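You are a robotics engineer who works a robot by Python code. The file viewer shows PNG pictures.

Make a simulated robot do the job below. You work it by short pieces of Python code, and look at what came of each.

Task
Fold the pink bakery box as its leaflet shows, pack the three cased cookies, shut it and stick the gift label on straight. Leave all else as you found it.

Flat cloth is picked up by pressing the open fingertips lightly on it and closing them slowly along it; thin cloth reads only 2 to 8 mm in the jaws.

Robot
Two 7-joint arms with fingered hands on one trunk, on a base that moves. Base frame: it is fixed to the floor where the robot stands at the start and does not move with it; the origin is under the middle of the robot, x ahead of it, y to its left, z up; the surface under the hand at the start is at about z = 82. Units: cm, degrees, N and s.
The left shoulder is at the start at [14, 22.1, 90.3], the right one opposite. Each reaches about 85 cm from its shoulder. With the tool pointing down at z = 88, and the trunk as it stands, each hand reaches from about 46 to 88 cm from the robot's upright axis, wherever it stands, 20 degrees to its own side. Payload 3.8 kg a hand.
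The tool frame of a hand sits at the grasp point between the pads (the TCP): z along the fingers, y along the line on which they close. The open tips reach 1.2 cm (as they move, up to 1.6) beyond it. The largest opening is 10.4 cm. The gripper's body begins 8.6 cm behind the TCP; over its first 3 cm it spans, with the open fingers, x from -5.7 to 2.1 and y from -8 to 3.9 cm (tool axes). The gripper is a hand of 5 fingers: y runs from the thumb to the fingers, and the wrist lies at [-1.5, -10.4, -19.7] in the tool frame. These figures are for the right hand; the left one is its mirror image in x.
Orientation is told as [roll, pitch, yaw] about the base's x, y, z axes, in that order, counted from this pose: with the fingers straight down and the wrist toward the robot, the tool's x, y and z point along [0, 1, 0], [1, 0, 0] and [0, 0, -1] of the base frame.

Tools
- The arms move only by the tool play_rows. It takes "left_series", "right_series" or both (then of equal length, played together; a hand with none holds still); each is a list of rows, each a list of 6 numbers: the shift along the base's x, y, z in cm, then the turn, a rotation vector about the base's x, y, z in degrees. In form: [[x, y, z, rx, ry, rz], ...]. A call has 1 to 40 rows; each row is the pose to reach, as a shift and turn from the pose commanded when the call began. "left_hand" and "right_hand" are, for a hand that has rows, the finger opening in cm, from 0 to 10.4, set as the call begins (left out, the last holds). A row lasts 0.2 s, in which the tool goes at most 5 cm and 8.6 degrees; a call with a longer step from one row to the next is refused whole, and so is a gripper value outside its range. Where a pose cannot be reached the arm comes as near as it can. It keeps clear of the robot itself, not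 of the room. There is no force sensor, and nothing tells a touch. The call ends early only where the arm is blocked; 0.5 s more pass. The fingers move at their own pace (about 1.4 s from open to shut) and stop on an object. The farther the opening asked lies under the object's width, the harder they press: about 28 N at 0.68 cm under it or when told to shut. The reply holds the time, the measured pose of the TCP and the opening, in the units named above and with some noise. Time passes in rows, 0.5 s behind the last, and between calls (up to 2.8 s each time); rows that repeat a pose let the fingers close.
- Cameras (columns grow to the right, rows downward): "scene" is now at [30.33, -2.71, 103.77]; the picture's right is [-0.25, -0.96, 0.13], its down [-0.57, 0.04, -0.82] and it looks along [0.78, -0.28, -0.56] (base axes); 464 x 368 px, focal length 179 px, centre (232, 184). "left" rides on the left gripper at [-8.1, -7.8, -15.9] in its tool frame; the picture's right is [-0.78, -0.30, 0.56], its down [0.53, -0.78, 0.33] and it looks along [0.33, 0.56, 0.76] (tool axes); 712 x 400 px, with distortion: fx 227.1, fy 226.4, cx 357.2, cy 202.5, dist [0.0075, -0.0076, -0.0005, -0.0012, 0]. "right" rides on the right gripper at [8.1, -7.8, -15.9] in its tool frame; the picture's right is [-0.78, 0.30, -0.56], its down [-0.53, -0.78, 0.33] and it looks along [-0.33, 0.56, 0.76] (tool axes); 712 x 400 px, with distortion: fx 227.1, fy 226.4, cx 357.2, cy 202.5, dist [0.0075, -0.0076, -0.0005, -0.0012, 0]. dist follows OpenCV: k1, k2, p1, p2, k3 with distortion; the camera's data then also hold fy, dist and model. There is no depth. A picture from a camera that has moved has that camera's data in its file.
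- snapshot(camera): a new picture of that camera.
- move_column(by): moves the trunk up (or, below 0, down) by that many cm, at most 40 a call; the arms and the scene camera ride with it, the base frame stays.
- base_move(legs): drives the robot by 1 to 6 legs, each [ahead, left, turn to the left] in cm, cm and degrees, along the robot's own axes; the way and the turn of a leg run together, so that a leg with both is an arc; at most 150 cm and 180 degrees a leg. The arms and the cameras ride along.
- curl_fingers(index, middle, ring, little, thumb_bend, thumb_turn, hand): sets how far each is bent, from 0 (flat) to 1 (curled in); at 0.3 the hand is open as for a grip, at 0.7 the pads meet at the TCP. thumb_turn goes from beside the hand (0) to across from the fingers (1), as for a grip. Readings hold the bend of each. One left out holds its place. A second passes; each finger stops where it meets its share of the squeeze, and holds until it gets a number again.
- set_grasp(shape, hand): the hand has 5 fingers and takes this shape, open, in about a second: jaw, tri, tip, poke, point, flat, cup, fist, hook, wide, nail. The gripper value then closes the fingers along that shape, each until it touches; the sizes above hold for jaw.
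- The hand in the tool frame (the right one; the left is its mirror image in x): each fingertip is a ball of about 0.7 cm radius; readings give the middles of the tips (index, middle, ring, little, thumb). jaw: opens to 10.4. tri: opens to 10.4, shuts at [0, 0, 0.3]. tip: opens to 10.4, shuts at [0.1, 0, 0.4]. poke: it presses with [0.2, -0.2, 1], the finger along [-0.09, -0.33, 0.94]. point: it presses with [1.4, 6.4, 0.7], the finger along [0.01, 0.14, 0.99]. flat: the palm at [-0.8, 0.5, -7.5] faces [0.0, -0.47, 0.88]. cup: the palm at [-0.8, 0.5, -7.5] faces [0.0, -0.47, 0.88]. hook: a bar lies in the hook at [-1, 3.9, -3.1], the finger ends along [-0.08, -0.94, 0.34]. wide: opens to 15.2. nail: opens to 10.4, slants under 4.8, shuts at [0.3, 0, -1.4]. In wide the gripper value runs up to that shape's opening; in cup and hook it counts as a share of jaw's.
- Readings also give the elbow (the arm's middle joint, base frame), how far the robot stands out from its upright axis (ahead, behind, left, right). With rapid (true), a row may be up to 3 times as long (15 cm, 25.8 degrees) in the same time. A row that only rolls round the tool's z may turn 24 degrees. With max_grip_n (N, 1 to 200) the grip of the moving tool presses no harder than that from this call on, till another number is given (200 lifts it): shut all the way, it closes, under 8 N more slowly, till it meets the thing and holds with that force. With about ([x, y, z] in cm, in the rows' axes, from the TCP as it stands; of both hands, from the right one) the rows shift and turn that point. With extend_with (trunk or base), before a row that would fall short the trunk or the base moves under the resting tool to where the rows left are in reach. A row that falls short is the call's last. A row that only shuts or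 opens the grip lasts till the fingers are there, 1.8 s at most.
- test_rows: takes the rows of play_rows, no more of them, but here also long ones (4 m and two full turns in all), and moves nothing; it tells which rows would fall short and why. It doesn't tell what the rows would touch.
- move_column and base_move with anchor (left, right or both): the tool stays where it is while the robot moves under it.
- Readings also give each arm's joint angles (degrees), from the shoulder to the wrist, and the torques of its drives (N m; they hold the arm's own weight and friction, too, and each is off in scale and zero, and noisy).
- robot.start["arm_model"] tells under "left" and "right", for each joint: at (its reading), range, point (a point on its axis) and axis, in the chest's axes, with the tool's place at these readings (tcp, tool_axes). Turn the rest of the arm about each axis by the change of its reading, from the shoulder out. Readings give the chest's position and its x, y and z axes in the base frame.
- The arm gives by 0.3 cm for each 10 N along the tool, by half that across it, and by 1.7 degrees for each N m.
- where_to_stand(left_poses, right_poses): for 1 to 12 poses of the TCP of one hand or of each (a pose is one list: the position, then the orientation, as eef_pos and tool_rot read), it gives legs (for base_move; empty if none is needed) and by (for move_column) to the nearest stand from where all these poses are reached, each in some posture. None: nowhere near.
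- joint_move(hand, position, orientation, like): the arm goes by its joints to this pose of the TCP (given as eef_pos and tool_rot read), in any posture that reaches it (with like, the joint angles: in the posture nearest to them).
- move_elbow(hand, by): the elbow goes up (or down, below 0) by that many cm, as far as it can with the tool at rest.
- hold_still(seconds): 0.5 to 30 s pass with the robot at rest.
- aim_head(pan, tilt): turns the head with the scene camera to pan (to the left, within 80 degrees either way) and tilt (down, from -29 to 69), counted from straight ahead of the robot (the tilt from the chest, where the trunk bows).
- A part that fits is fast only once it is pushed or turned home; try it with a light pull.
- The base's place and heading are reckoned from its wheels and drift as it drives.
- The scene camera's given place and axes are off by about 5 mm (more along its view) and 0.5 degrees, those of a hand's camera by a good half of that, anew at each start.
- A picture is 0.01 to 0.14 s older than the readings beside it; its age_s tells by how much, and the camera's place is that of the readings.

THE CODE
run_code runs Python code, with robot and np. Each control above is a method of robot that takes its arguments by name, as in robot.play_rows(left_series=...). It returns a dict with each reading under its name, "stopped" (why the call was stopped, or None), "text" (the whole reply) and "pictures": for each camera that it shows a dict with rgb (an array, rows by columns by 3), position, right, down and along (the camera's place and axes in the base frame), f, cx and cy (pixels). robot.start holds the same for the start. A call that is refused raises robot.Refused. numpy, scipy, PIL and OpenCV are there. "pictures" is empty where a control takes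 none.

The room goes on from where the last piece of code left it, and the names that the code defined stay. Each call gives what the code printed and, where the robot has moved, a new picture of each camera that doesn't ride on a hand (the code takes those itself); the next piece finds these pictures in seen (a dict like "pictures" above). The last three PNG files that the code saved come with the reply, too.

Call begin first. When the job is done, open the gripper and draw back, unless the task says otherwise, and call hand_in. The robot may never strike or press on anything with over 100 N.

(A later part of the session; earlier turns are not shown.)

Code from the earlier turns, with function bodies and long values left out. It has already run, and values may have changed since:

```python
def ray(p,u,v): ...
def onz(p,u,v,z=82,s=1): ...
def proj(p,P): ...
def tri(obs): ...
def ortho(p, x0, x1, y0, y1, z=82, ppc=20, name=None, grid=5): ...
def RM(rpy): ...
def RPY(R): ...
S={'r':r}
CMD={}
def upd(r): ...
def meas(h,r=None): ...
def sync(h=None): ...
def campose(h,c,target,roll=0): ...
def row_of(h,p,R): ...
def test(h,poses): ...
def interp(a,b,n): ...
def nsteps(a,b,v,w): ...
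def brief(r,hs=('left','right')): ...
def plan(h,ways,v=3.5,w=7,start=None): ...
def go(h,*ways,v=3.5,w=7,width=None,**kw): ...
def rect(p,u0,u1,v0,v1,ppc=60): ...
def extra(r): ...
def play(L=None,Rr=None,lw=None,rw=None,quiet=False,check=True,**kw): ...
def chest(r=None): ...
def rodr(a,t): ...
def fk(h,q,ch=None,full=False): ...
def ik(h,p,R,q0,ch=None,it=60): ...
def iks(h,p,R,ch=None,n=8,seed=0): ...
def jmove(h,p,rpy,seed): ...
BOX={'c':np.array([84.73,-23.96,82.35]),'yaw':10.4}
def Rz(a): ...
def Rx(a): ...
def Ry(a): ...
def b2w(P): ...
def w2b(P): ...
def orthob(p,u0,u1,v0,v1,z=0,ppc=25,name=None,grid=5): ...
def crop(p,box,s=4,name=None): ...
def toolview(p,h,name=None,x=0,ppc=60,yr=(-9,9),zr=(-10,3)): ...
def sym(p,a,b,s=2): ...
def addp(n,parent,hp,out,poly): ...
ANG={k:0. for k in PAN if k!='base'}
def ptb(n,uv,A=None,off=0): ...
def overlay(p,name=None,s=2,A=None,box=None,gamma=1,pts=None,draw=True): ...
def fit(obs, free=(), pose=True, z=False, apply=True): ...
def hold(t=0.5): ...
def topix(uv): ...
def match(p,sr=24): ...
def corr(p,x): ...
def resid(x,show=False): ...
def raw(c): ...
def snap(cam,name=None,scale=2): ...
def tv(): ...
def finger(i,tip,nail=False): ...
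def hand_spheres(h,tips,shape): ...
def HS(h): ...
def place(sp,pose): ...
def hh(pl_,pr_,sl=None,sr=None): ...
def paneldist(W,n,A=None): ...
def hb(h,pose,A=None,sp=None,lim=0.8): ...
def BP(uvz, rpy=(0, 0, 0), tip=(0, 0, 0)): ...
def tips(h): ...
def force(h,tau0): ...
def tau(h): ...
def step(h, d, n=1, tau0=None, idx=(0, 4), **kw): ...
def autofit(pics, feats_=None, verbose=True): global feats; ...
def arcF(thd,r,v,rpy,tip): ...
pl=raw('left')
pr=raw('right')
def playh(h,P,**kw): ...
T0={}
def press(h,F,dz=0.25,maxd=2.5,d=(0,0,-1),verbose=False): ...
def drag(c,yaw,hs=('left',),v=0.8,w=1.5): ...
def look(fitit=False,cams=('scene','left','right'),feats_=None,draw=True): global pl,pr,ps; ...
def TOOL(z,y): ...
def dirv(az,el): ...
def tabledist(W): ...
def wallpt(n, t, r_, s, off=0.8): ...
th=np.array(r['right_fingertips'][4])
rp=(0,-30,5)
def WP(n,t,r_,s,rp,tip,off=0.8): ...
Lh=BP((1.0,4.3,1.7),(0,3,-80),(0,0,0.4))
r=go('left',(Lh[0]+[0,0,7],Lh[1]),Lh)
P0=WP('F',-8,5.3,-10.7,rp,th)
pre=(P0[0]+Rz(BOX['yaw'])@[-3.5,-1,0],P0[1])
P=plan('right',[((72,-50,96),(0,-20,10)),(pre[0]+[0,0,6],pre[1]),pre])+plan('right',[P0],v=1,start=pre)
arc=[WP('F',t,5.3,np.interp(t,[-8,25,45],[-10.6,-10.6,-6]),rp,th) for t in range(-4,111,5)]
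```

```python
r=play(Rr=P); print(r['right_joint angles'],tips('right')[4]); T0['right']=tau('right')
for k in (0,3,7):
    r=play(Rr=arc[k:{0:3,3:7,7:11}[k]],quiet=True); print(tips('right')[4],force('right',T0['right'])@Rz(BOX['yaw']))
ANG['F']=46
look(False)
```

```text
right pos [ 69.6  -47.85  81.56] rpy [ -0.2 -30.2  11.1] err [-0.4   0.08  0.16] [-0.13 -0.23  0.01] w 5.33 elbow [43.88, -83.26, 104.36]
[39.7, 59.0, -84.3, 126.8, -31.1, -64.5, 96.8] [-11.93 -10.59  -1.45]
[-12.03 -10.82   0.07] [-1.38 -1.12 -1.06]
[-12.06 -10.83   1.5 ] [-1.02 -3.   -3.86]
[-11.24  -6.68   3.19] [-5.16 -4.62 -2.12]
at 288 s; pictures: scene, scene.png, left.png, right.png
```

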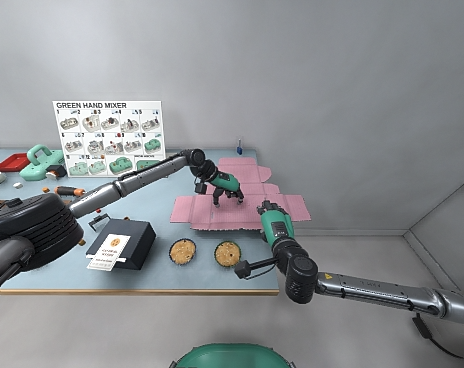

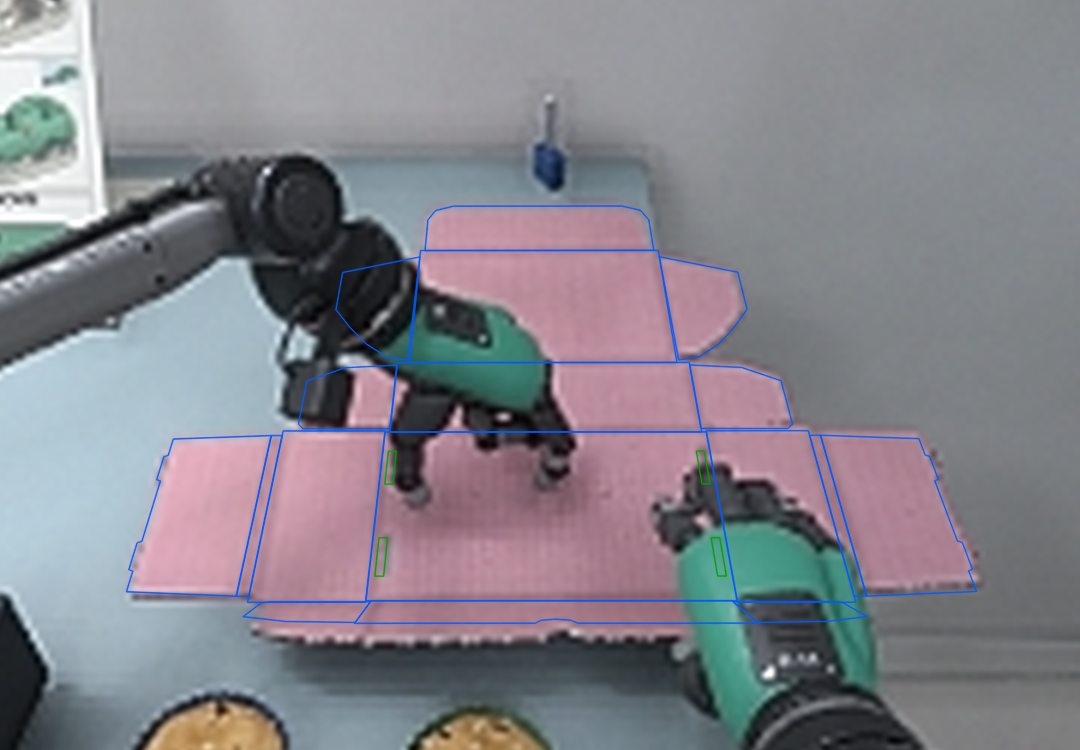

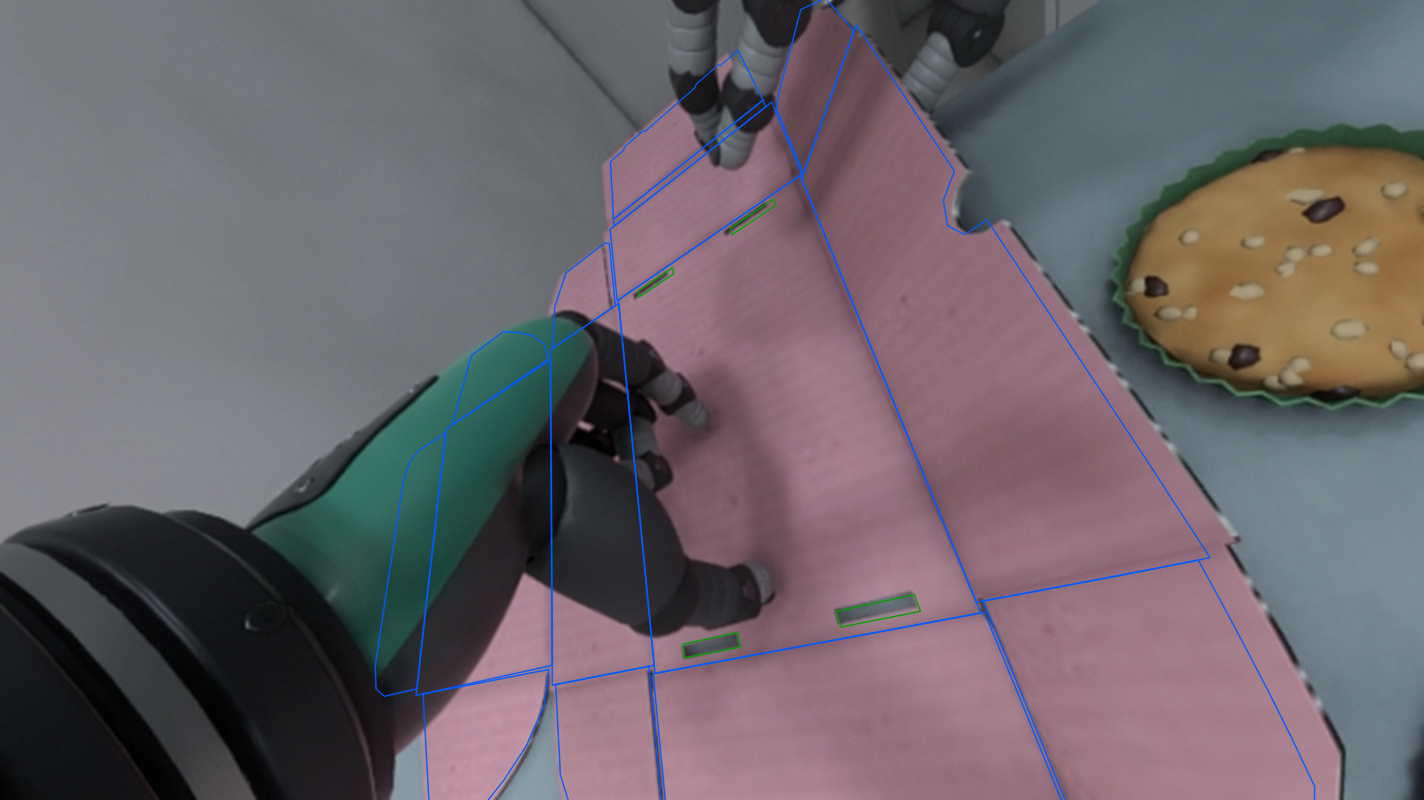

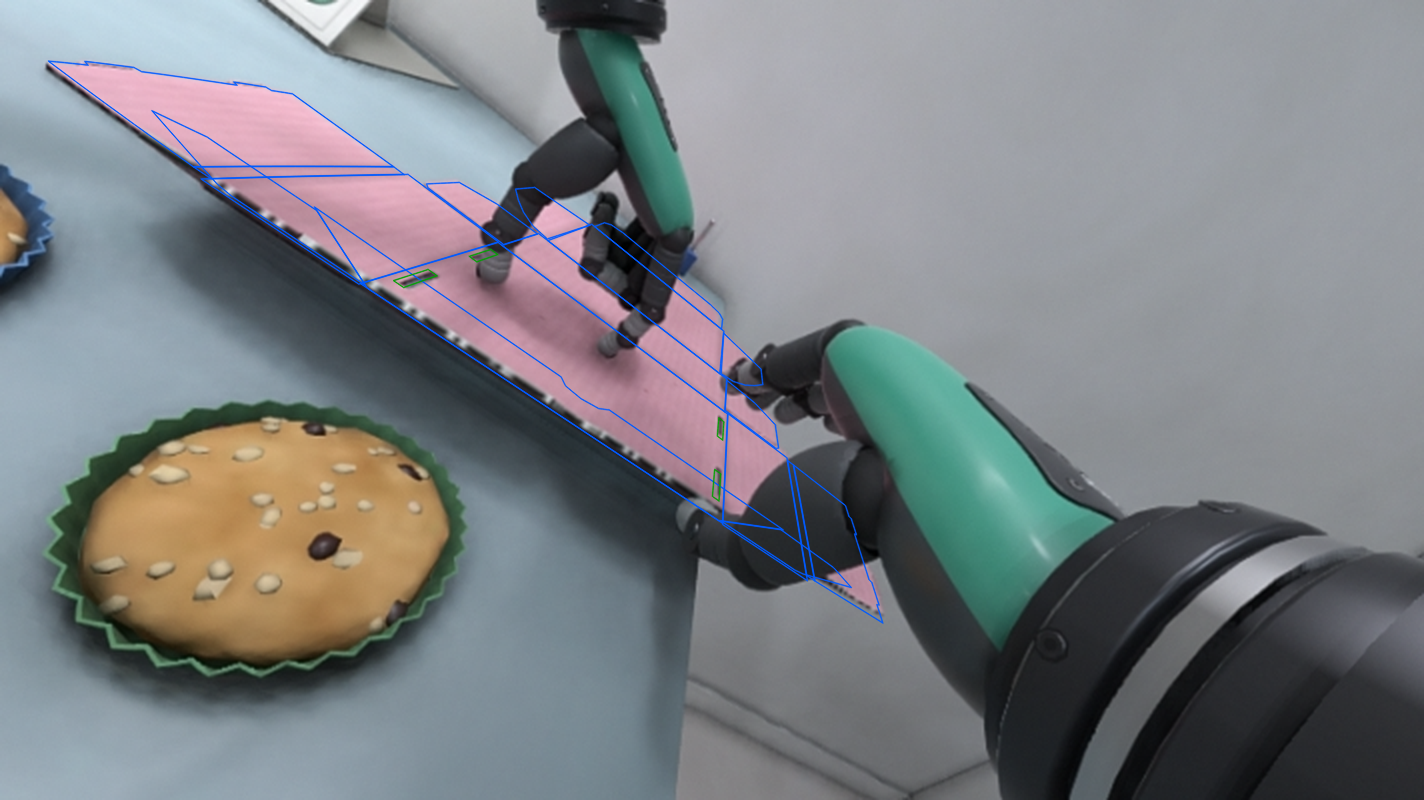

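```python
arc=[WP('F',t,np.interp(t,[46,60],[5.1,4.7]),np.interp(t,[46,70],[-6,-4.5]),rp,th) for t in range(50,121,5)]
for k in range(0,15,5):
    r=play(Rr=arc[k:k+5],quiet=True); print(tips('right')[4],force('right',T0['right'])@Rz(BOX['yaw']))
ANG['F']=112
pl1=raw('left'); overlay(pl1,'l1')
r=play(Rr=[WP('F',t,4.9,-4.5,rp,th) for t in range(110,40,-10)]); hold(1)
ANG['F']=75
look(False,('left','right'))
```

```text
[-9.59 -5.05  4.15] [-7.52 -5.09 -1.01]
[-7.59 -4.88  4.86] [-8.37 -5.01  0.27]
[-5.35 -4.74  4.94] [-10.12  -5.57   2.12]
right pos [ 70.5  -41.67  86.42] rpy [  0.  -30.2  11. ] err [-0.22 -0.05  0.25] [ 0.04 -0.2   0.01] w 5.0 elbow [47.24, -79.08, 101.88]
at 295 s; pictures: scene, l1.png, left.png, right.png
```

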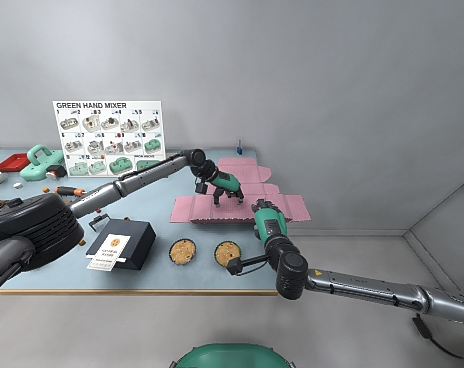

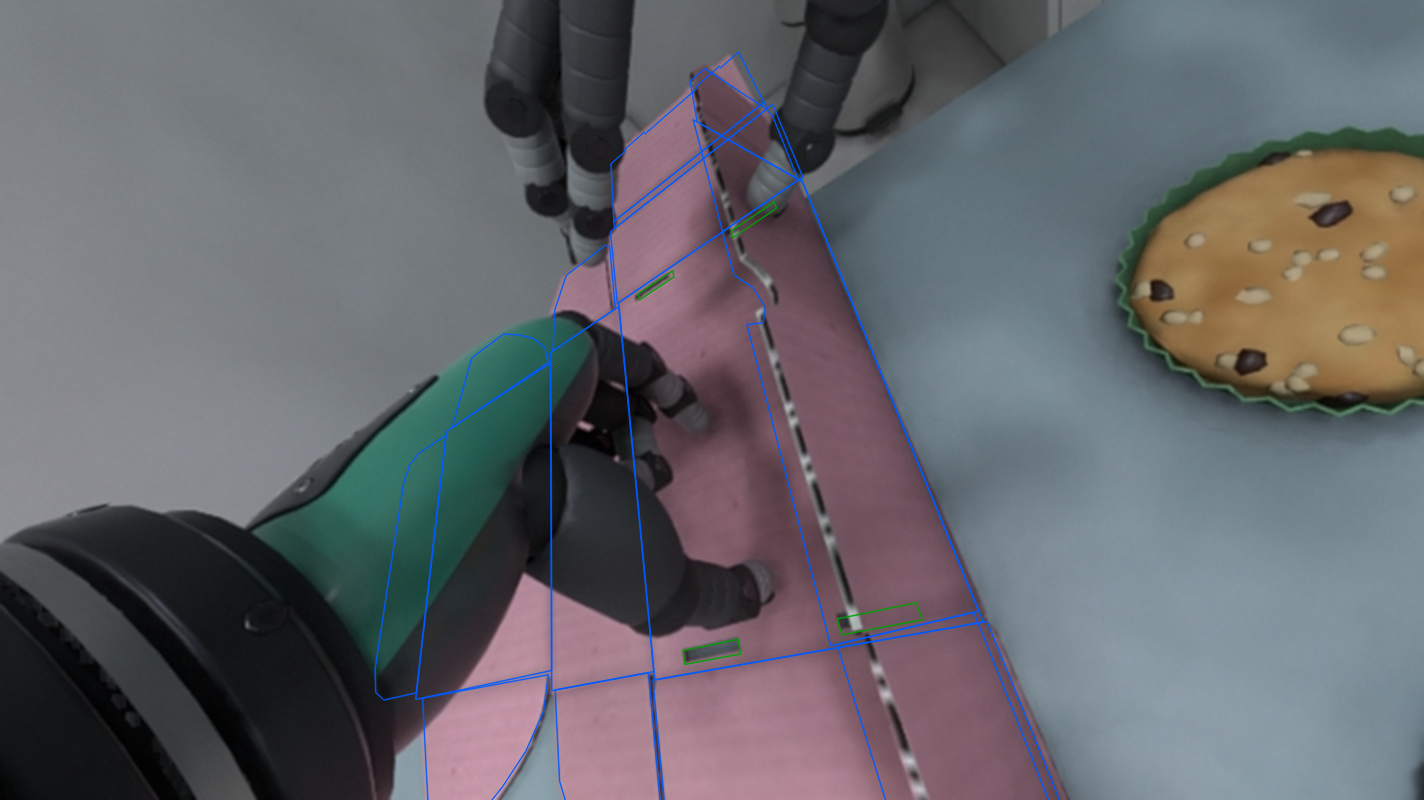

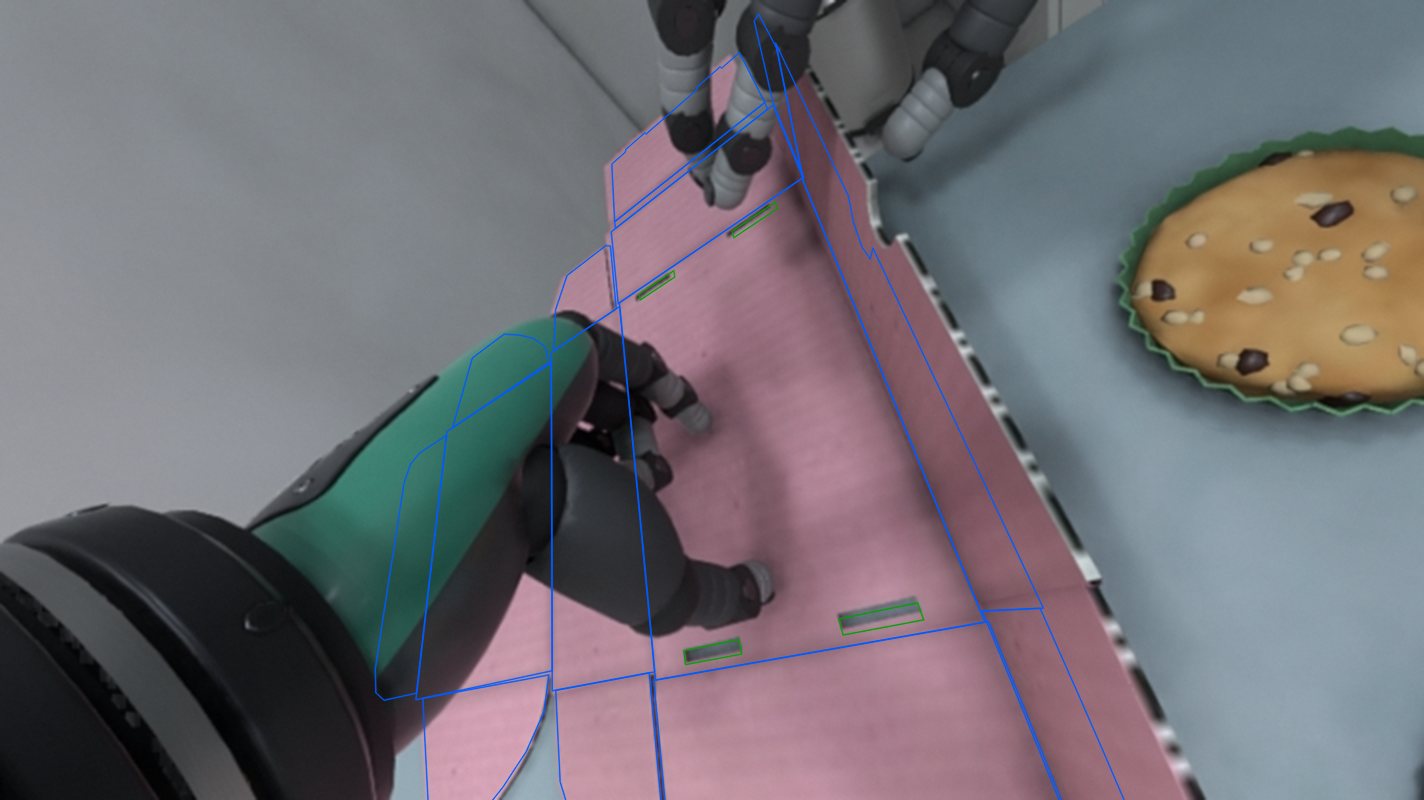

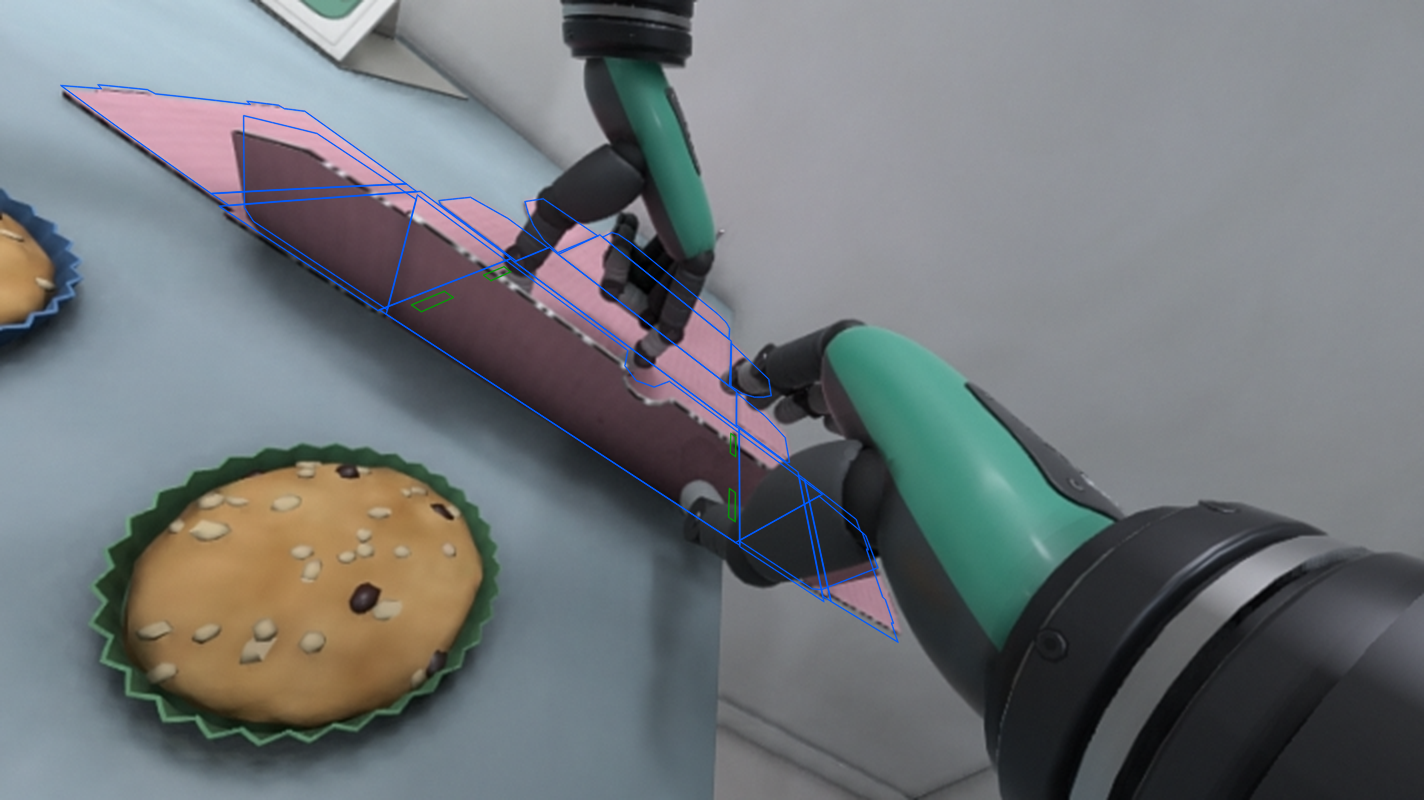

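```python
fit([(pl1,2,'F',(-12.85,1.05),(760,313)),(pl1,2,'F',(-12.85,10),(855,630))],free=('F',),pose=False,apply=False)
fit([(pl,2,'F',(-12.85,1.05),(902,238)),(pl,2,'F',(-12.85,10),(1094,580)),(pr,2,'eFL',(-11.1,15.95),(232,131))],free=('F',),pose=False)
def overbend(n,h,tmax,r_,s,rp,tip,t0=60,tend=60,dt=7,wait=0.5,cam=None,off=0.8):
    r=playh(h,[WP(n,t,r_,s,rp,tip,off) for t in list(np.arange(t0,tmax,dt))+[tmax]],quiet=True); hold(wait)
    print(tips(h)[[0,4]]); p=raw(cam) if cam else None
    r=playh(h,[WP(n,t,r_,s,rp,tip,off) for t in list(np.arange(tmax-dt,tend,-dt*1.5))+[tend]],quiet=True); hold(1); return p
pl1=overbend('F','right',143,4.6,-4.5,rp,th,cam='left'); overlay(pl1,'l1',A=dict(ANG,F=132))
ANG['F']=88; look(False,('left',))
```

```text
shift [0. 0. 0. 0.] {'F': np.float64(105.9)} res [0.07 0.21]
shift [0. 0. 0. 0.] {'F': np.float64(67.2)} res [0.1  0.28 0.35]
{'c': array([ 79.54, -35.65,  82.2 ]), 'yaw': np.float64(5.992422758058542)}
[[ 2.27 -3.95  7.21]
 [-3.56 -4.79  3.99]]
at 302 s; pictures: scene, l1.png, left.png
```

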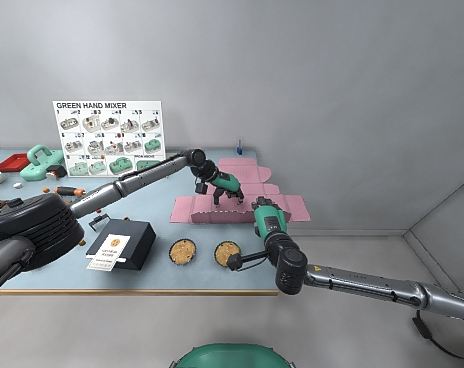

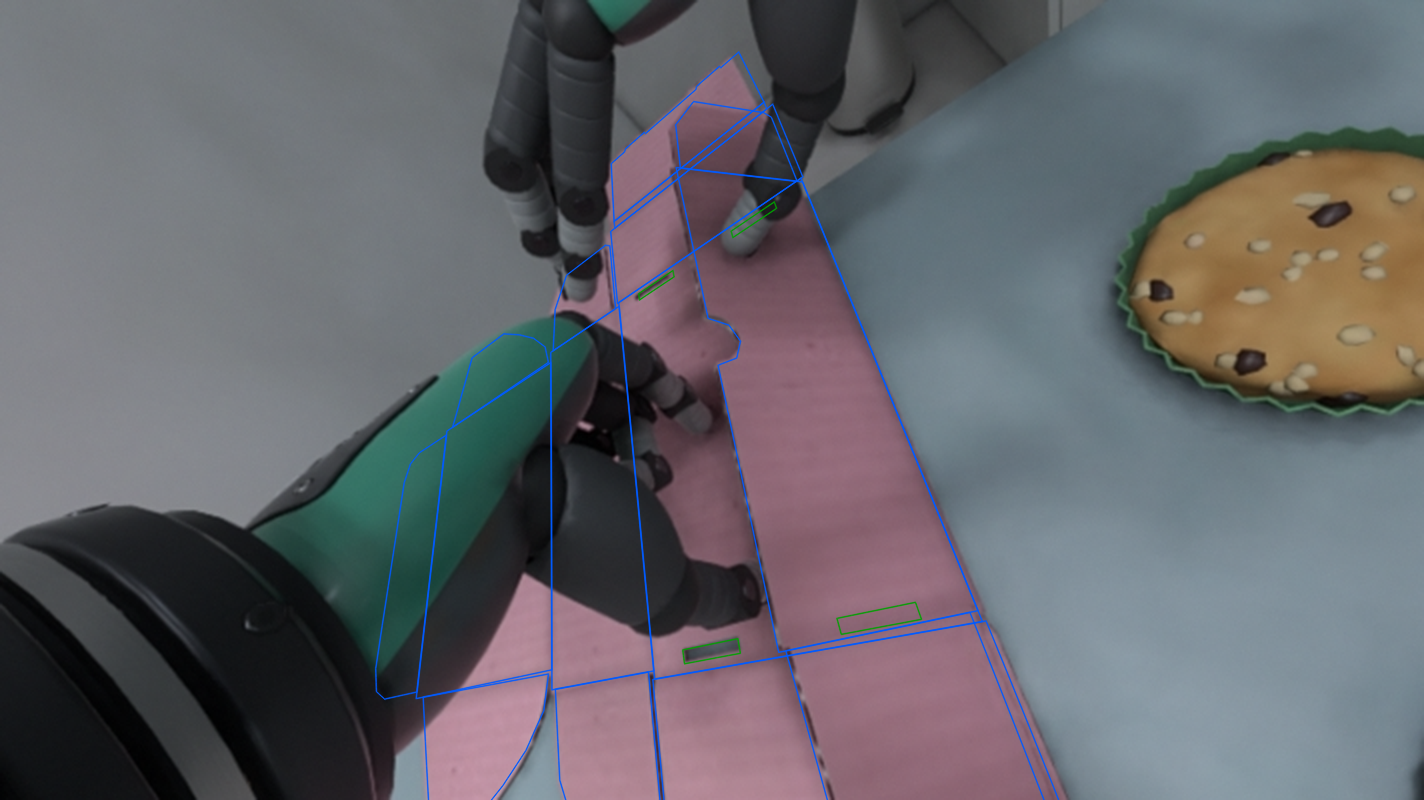

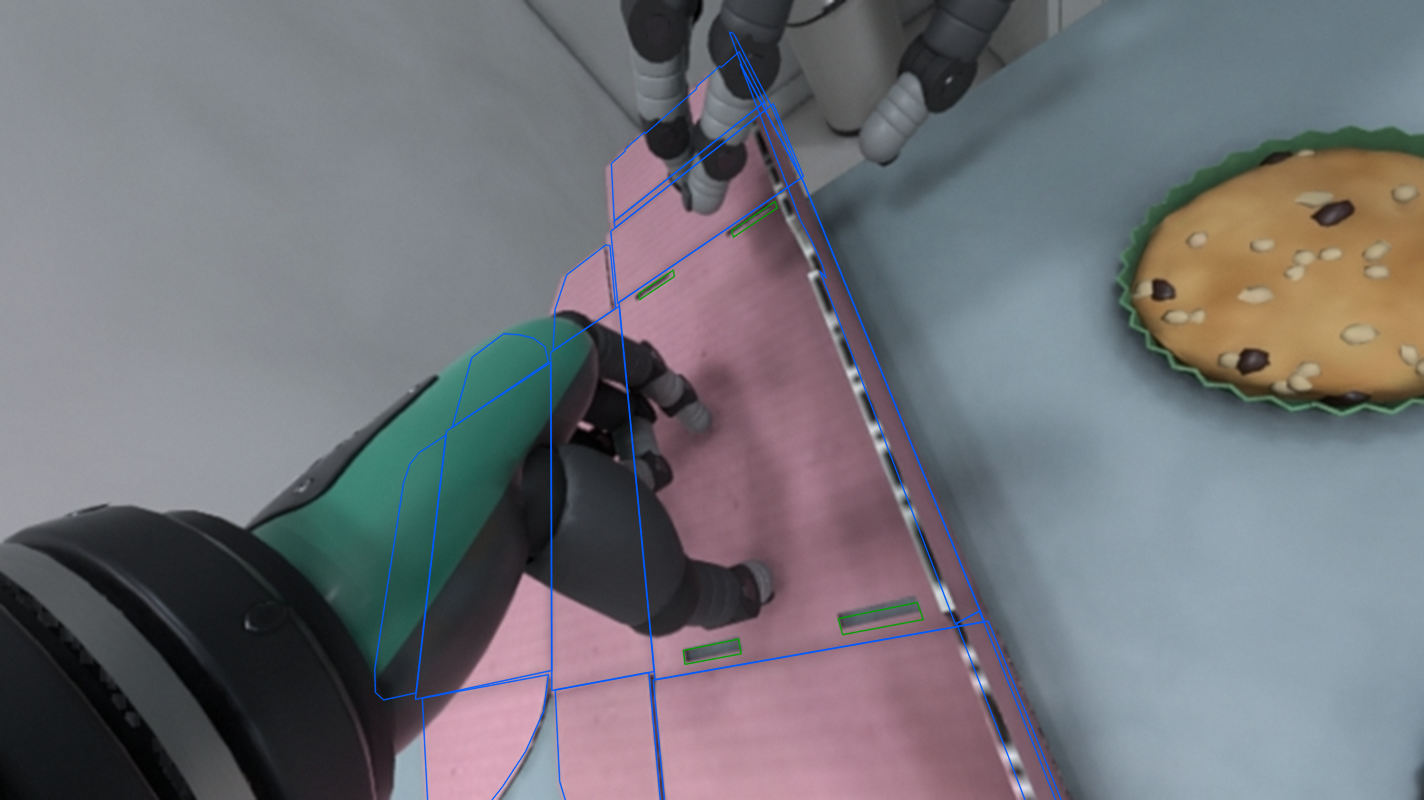

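```python
ANG['F']=89
r=go('right',(CMD['right'][0]+[-1.5,0,1],None),(CMD['right'][0]+[-1.5,-2,10],None),((78,-52,100),(0,-10,30)),quiet=True)
r=go('left',(CMD['left'][0]+[0,0,14],None),v=2,quiet=True)
r=upd(robot.base_move(legs=[[7,0,0]])); sync(); print(r['robot x, y, heading'],r['stopped'],extra(r))
hold()
FB=[(3.4,9.7),(-3.4,9.7),(3.4,-9.7),(-3.4,-9.7),(-5.8,23.75),(5.8,23.75),(-5.8,-23.75),(5.8,-23.75)]
look(True,('scene',),FB+[(22.8,14.85),(22.8,-14.85),(11.1,-15.95),(11.1,15.95)])
r=upd(robot.set_grasp(shape='nail',hand='right')); r=play(Rr=[CMD['right']]*5,rw=3.5,quiet=True)
r=upd(robot.curl_fingers(thumb_bend=0.3,hand='right')); print(r['right_fingertips'],r['right_bend'])
ix=np.array(r['right_fingertips'][0]); SR=hand_spheres('right',r['right_fingertips'],'nail')
Lh=BP((-1.5,4.3,1.7),(0,3,-85),(0,0,0.4))
def lidpt(t,dl,s,v,off=0.8):
    A=dict(ANG,B=t,lid=dl); return ptb('lid',(12.9+s,v),A,off=-off-0.1)[0]
for rp in ((0,0,40),(0,8,45),(10,5,45)):
  print(rp)
  for t,dl in ((-2,0),(20,13),(45,28),(75,28),(85,28)):
    P=BP(lidpt(t,dl,9.5,-12.5),rp,ix); q,e,m=ik('right',*P,S['r']['right_joint angles']); A=dict(ANG,B=t,lid=dl)
    print(t,q.round(),round(e,1),round(m),tabledist(place(SR,P)),hh(Lh,P,None,SR),hb('right',P,A,SR),hb('left',Lh,A))
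```

```text
[32.23, -38.72, 6.2] None []
shift [ 0.13 -0.18  0.    0.81] {} res [0.12 0.11 0.1  0.07 0.06 0.12 0.07 0.18 0.09 0.1  0.05 0.05 0.02 0.04
 0.03 0.12 0.02 0.07 0.08 0.08 0.03 0.1  0.09 0.13 0.14 0.12 0.08 0.05]
{'c': array([ 79.67, -35.82,  82.2 ]), 'yaw': np.float64(6.799767215240619)}
[[0.19, 2.47, -1.38], [-0.9, -0.43, -4.68], [-2.48, -0.7, -5.51], [-3.59, -0.78, -6.06], [-1.38, -5.02, 0.08]] [0.67, 0.93, 0.95, 0.96, 0.34, 1.0]
(0, 0, 40)
-2 [ 63.  15. -44.  36.  67. -52. -39.] 0.0 34 (0.8, 'index') (np.float64(12.9), 'palm', 'cam') {'wR': (-0.8, 'index', 'in')} {}
20 [ 65.  26. -50.  57.  68. -60. -25.] 0.0 49 (6.7, 'index') (np.float64(15.4), 'palm', 'cam') {'lid': (0.3, 'index', 'in'), 'tuck': (0.7, 'index', 'in'), 'wR': (-0.2, 'middle', 'in')} {}
45 [ 67.  42. -55.  84.  72. -65.  -8.] 0.0 50 (13.3, 'index') (np.float64(16.7), 'palm', 'index') {'wR': (0.0, 'middle', 'out')} {}
75 [ 65.  55. -57. 106.  73. -64.   4.] 0.0 38 (15.6, 'index') (np.float64(13.0), 'palm', 'index') {'wR': (0.2, 'index', 'out')} {}
85 [ 63.  60. -56. 113.  73. -64.   7.] 0.0 31 (15.4, 'index') (np.float64(12.2), 'palm', 'index') {'wR': (0.2, 'index', 'out')} {'lid': (-0.0, 'wrist', 'in'), 'tuck': (-0.0, 'wrist', 'in'), 'wL': (-0.2, 'wrist', 'in')}
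(0, 8, 45)
-2 [ 75.   4. -40.  11.  62. -57. -52.] 0.6 9 (0.3, 'index') (np.float64(13.6), 'palm', 'cam') {'lid': (0.5, 'index', 'in'), 'wR': (-0.7, 'index', 'in')} {}
20 [ 72.  19. -52.  44.  69. -68. -33.] 0.0 42 (6.4, 'index') (np.float64(16.3), 'palm', 'cam') {'lid': (-0.1, 'index', 'out'), 'tuck': (0.2, 'index', 'out'), 'wR': (-0.1, 'middle', 'in')} {}
45 [ 73.  37. -59.  76.  75. -73. -15.] 0.0 42 (13.1, 'index') (np.float64(16.5), 'palm', 'index') {'wR': (0.2, 'index', 'out')} {}
75 [ 72.  51. -62.  99.  78. -73.  -3.] 0.0 42 (15.4, 'index') (np.float64(12.8), 'palm', 'index') {'wR': (0.2, 'index', 'out')} {}
85 [ 71.  55. -61. 106.  78. -72.   1.] 0.0 38 (15.2, 'index') (np.float64(11.9), 'palm', 'index') {'wR': (0.2, 'index', 'out')} {'lid': (-0.0, 'wrist', 'in'), 'tuck': (-0.0, 'wrist', 'in'), 'wL': (-0.2, 'wrist', 'in')}
(10, 5, 45)
-2 [ 69.  10. -37.  21.  67. -62. -49.] 2.8 19 (0.7, 'index') (np.float64(16.4), 'palm', 'cam') {'wR': (-0.7, 'index', 'out')} {}
20 [ 74.  14. -43.  29.  72. -71. -41.] 0.0 27 (6.6, 'index') (np.float64(19.0), 'palm', 'cam') {'lid': (0.3, 'index', 'out'), 'tuck': (0.7, 'index', 'out'), 'wR': (-0.3, 'middle', 'in')} {}
45 [ 70.  35. -53.  69.  82. -74. -18.] 0.0 41 (13.2, 'index') (np.float64(16.6), 'palm', 'index') {'wR': (0.1, 'middle', 'out')} {}
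75 [ 67.  50. -56.  95.  86. -72.  -6.] 0.0 43 (15.5, 'index') (np.float64(12.9), 'palm', 'index') {'wR': (0.2, 'index', 'out')} {}
85 [ 65.  55. -55. 102.  87. -71.  -3.] 0.0 42 (15.4, 'index') (np.float64(12.1), 'palm', 'index') {'wR': (0.2, 'index', 'out')} {'lid': (-0.0, 'wrist', 'in'), 'tuck': (-0.0, 'wrist', 'in'), 'wL': (-0.2, 'wrist', 'in')}
at 314 s; pictures: scene, scene.png
```

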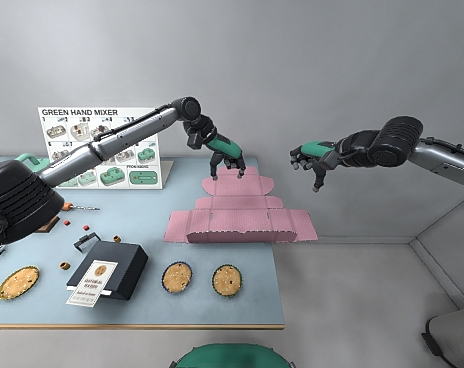

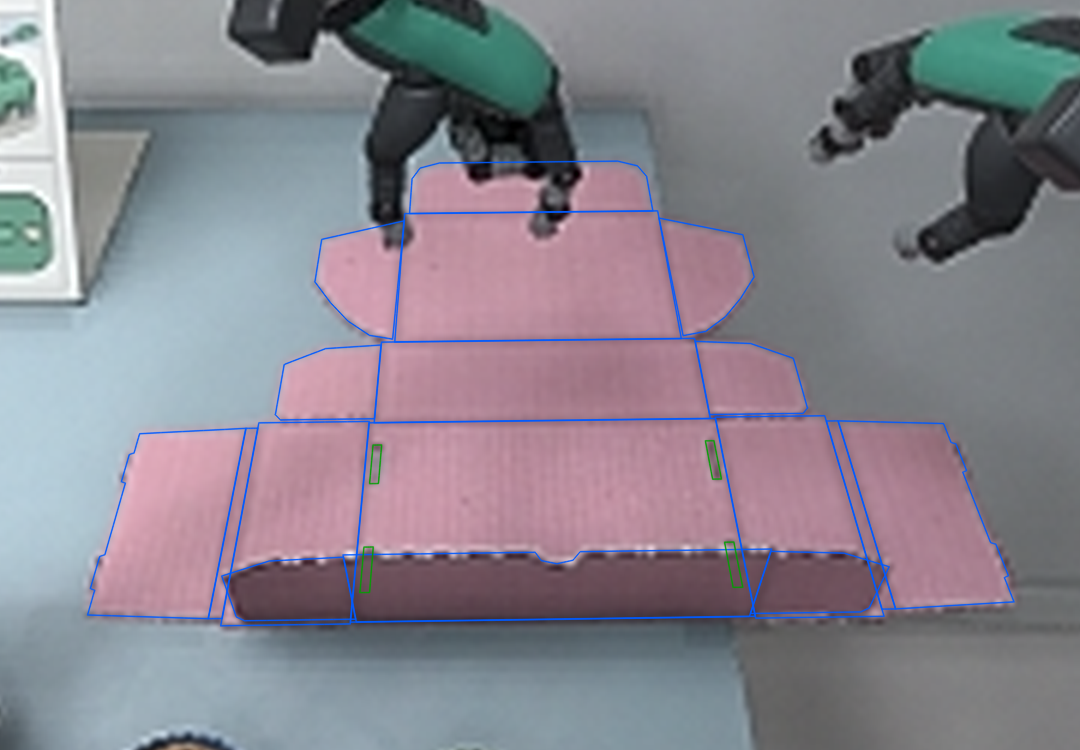

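```python
r=upd(robot.curl_fingers(middle=0.42,ring=0.42,little=0.42,hand='right')); print(r['right_fingertips'])
ix=np.array(r['right_fingertips'][0]); SR=hand_spheres('right',r['right_fingertips'],'nail')
rp=(0,3,42)
for t,dl in ((-2,0),(0,3),(20,13),(45,28),(75,28)):
    P=BP(lidpt(t,dl,9.9,-12.6),rp,ix); A=dict(ANG,B=t,lid=dl)
    print(t,tabledist(place(SR,P)),hb('right',P,A,SR),hb('left',Lh,A))
r=go('left',(Lh[0]+[0,0,7],Lh[1]),Lh); press('left',14)
P0=BP(lidpt(-3,0,9.9,-12.6),rp,ix); pre=(P0[0]+Rz(BOX['yaw'])@[2.2,-0.3,0],P0[1])
print(tabledist(place(SR,pre)),hb('right',pre,None,SR))
r=go('right',(pre[0]+[0,0,8],pre[1]),(pre[0]+[0,0,2.5],pre[1])); print(r['right_joint angles'])
look(False,('scene','right'))
```

```text
[[0.19, 2.58, -1.27], [-0.95, 1.43, -1.58], [-2.67, 0.9, -2.21], [-3.87, 0.15, -3.69], [-1.51, -5.74, -0.04]]
-2 (0.8, 'index') {'wR': (-0.7, 'index', 'out')} {}
0 (1.3, 'index') {'wR': (-0.6, 'index', 'out')} {}
20 (6.9, 'index') {'lid': (0.4, 'index', 'in'), 'tuck': (0.6, 'index', 'in'), 'wR': (-0.2, 'middle', 'out')} {}
45 (13.7, 'index') {'wR': (0.0, 'middle', 'out')} {}
75 (16.0, 'index') {'wR': (0.2, 'index', 'out')} {}
left pos [ 77.75 -31.66  84.13] rpy [ -0.1   3.2 -77.8] err [ 0.07  0.09 -0.17] [0.17 0.14 0.41] w 6.18 elbow [54.72, 1.12, 107.51]
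left pressed 1.45 F [-0.19  1.21 15.44] tips [-1.08  0.69  0.86 -0.43  4.37  6.13 -1.71  7.97  1.23]
(0.9, 'index') {}
Traceback (most recent call last):
  File "code62", line 11, in <module>
    r=go('right',(pre[0]+[0,0,8],pre[1]),(pre[0]+[0,0,2.5],pre[1])); print(r['right_joint angles'])
  File "code5", line 46, in go
    return play(L=P,lw=width,**kw) if h=='left' else play(Rr=P,rw=width,**kw)
                                                     ~~~~^^^^^^^^^^^^^^^^^^^^
  File "code14", line 13, in play
    if 'fall short' in t: raise RuntimeError('chunk %d: '%i+t)
                          ^^^^^^^^^^^^^^^^^^^^^^^^^^^^^^^^^^^^
RuntimeError: chunk 0: right hand would fall short: row 8, 9 (row 8: the arm is stretched; short by 1.8 cm and 0.0 degrees; the last pose is in reach with the trunk moved by -15.0 cm; with extend_with the robot looks for a place from which the rows are in reach)
right fingertips at the last pose, as now bent (base frame): [[106.0, -45.8, 83.1], [108.3, -45.3, 81.2], [109.4, -46.3, 81.6], [110.6, -47.2, 82.9], [101.8, -53.1, 82.1]]
at 322 s; pictures: scene
```

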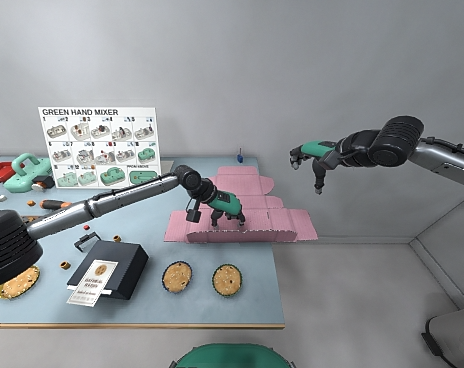

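```python
r=go('left',(CMD['left'][0]+[0,0,2.5],None),quiet=True)
r=go('right',(CMD['right'][0]+[6,0,6],None),quiet=True)
r=upd(robot.move_column(by=-7,anchor='left')); sync(); brief(r); print(r['chest position'],r['right_fingertips'],extra(r))
r=go('left',Lh,quiet=True); press('left',14)
ix=np.array(S['r']['right_fingertips'][0]); SR=hand_spheres('right',S['r']['right_fingertips'],'nail')
P0=BP(lidpt(-3,0,9.9,-12.6),rp,ix); pre=(P0[0]+Rz(BOX['yaw'])@[1.0,-4.5,0],P0[1])
for s in (0,0.3,0.6,1): 
    q=(pre[0]+(P0[0]-pre[0])*s,pre[1]); print(tabledist(place(SR,q)),hb('right',q,None,SR))
print(test('right',plan('right',[(pre[0]+[0,0,8],pre[1]),pre,P0])))
```

```text
left pos [ 77.86 -31.73  85.36] rpy [  0.    3.1 -78.3] err [0. 0. 0.] [0. 0. 0.] w 6.31 elbow [56.83, 2.86, 102.81]
right pos [ 90.54 -51.28  99.66] rpy [  0.2 -10.1  29.8] err [0. 0. 0.] [0. 0. 0.] w 7.01 elbow [59.2, -80.83, 101.9]
[34.39, -38.26, 111.83] [[0.27, 2.59, -1.35], [-1.19, 4.43, 0.37], [-2.65, 4.46, -0.02], [-4.2, 4.42, -1.32], [-1.51, -5.74, -0.04]] []
left pressed 1.45 F [ 0.27 -0.62 17.32] tips [-1.24  0.51  0.72 -0.68  4.25  5.98 -1.98  7.8   1.04]
(4.9, 'index') {}
(3.6, 'index') {}
(2.3, 'index') {'wR': (0.4, 'index', 'out')}
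(0.7, 'index') {'lid': (0.6, 'index', 'in'), 'wR': (-0.5, 'index', 'out')}
every row is in reach
right fingertips at the last pose, as now bent (base frame): [[103.8, -45.7, 80.3], [106.0, -45.3, 78.4], [107.2, -46.3, 78.8], [108.3, -47.2, 80.1], [99.6, -53.1, 79.3]]
at 330 s; pictures: scene
```

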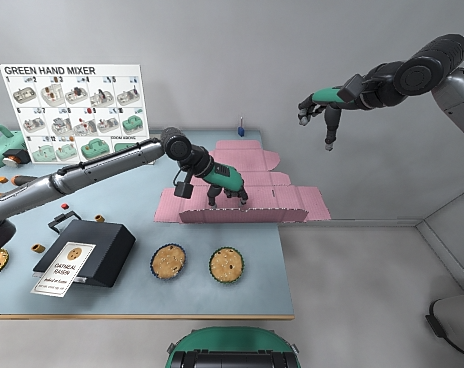

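```python
P0=BP(lidpt(-1,0,10.1,-12.6),rp,ix); pre=(P0[0]+Rz(BOX['yaw'])@[1.0,-4.5,0],P0[1])
r=go('right',(pre[0]+[0,0,8],pre[1]),pre); r=go('right',P0,v=1); print(tips('right')[0])
r=play(Rr=[BP(lidpt(t,dl,10.0,-12.6),rp,ix) for t,dl in ((1,1),(3,2),(5,3),(8,5))]); print(tips('right')[0])
ANG.update(B=8,lid=4)
look(False,('scene','right'))
```

```text
right pos [104.12 -52.    79.72] rpy [ 0.2  3.  48.6] err [ 0.16  0.14 -0.08] [ 0.13  0.15 -0.21] w 7.01 elbow [66.77, -67.12, 100.16]
right pos [102.47 -47.98  79.62] rpy [ 0.3  3.1 48.4] err [ 0.03 -0.19 -0.18] [ 0.12  0.29 -0.42] w 7.02 elbow [66.32, -66.81, 98.84]
[ 23.01 -12.81  -1.37]
right pos [102.43 -47.72  83.05] rpy [ 0.1  3.1 48.6] err [ 0.19  0.09 -0.21] [-0.01  0.14 -0.21] w 7.02 elbow [66.6, -67.21, 99.87]
[ 22.96 -12.7    2.11]
at 336 s; pictures: scene, scene.png, right.png
```

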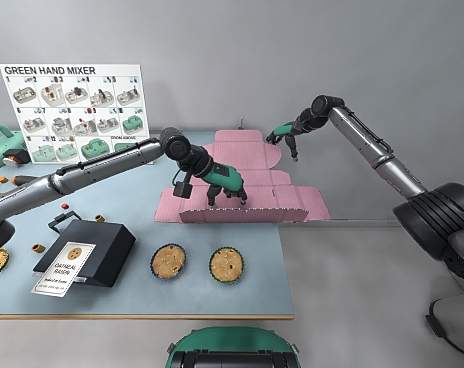

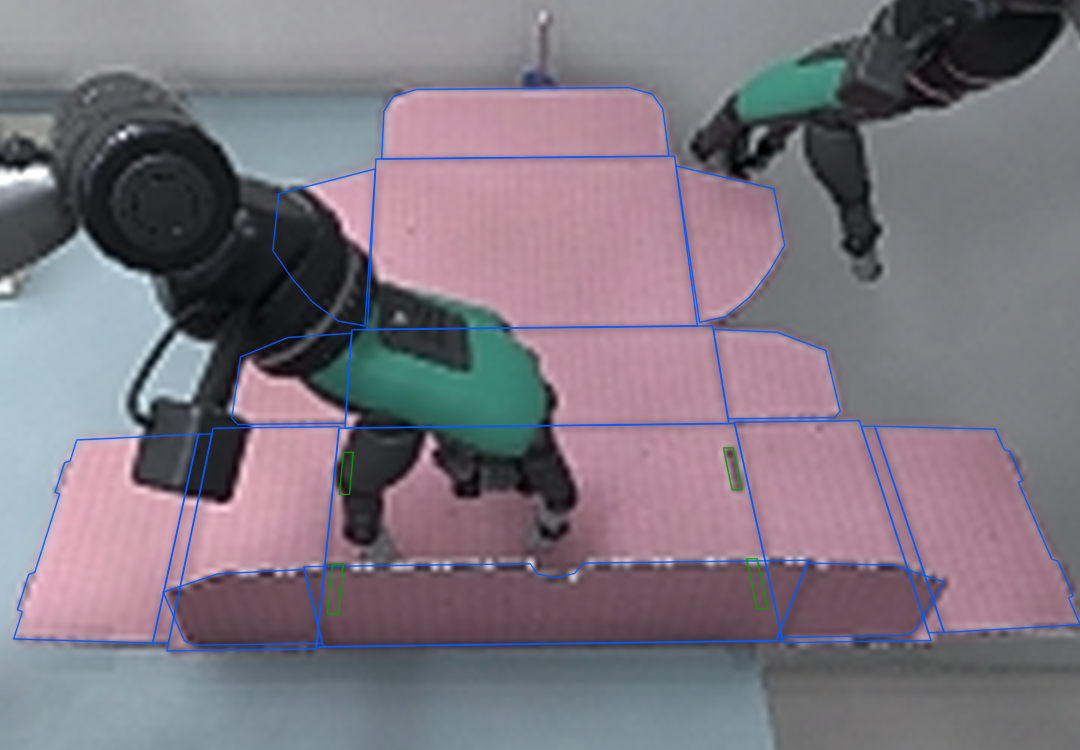

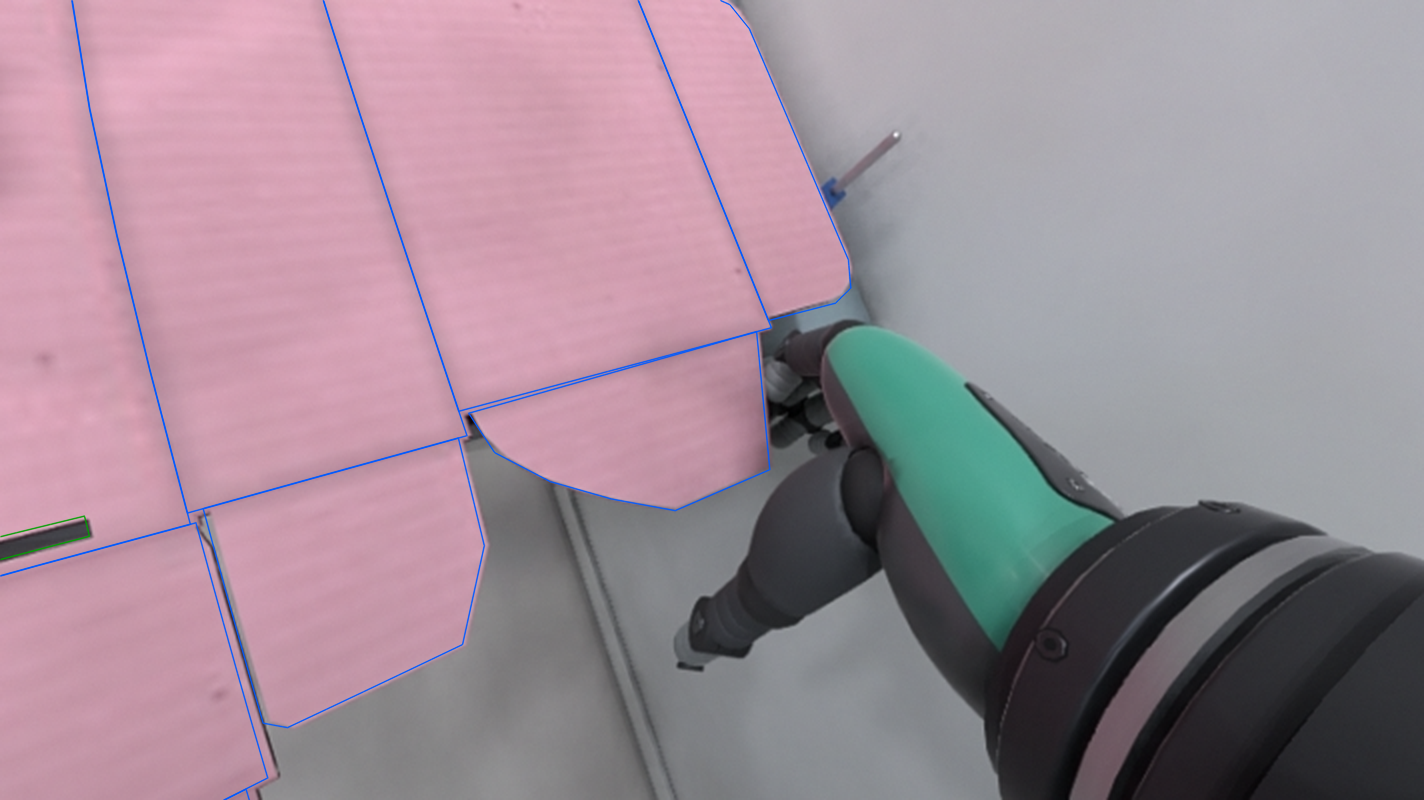

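```python
seq=[(t,min(22,t*0.55)) for t in range(11,46,4)]
r=play(Rr=[BP(lidpt(t,dl,np.interp(t,[8,45],[10,9.4]),np.interp(t,[8,45],[-12.6,-12.2])),rp,ix) for t,dl in seq]); print(tips('right')[0])
ANG.update(B=seq[-1][0],lid=seq[-1][1])
look(False,('scene','right'))
```

```text
right pos [ 95.56 -48.25  93.48] rpy [ 0.   3.  48.8] err [ 0.15 -0.   -0.11] [-0.  0.  0.] w 7.07 elbow [64.96, -73.13, 101.37]
[ 16.08 -12.32  12.39]
at 338 s; pictures: scene, scene.png, right.png
```

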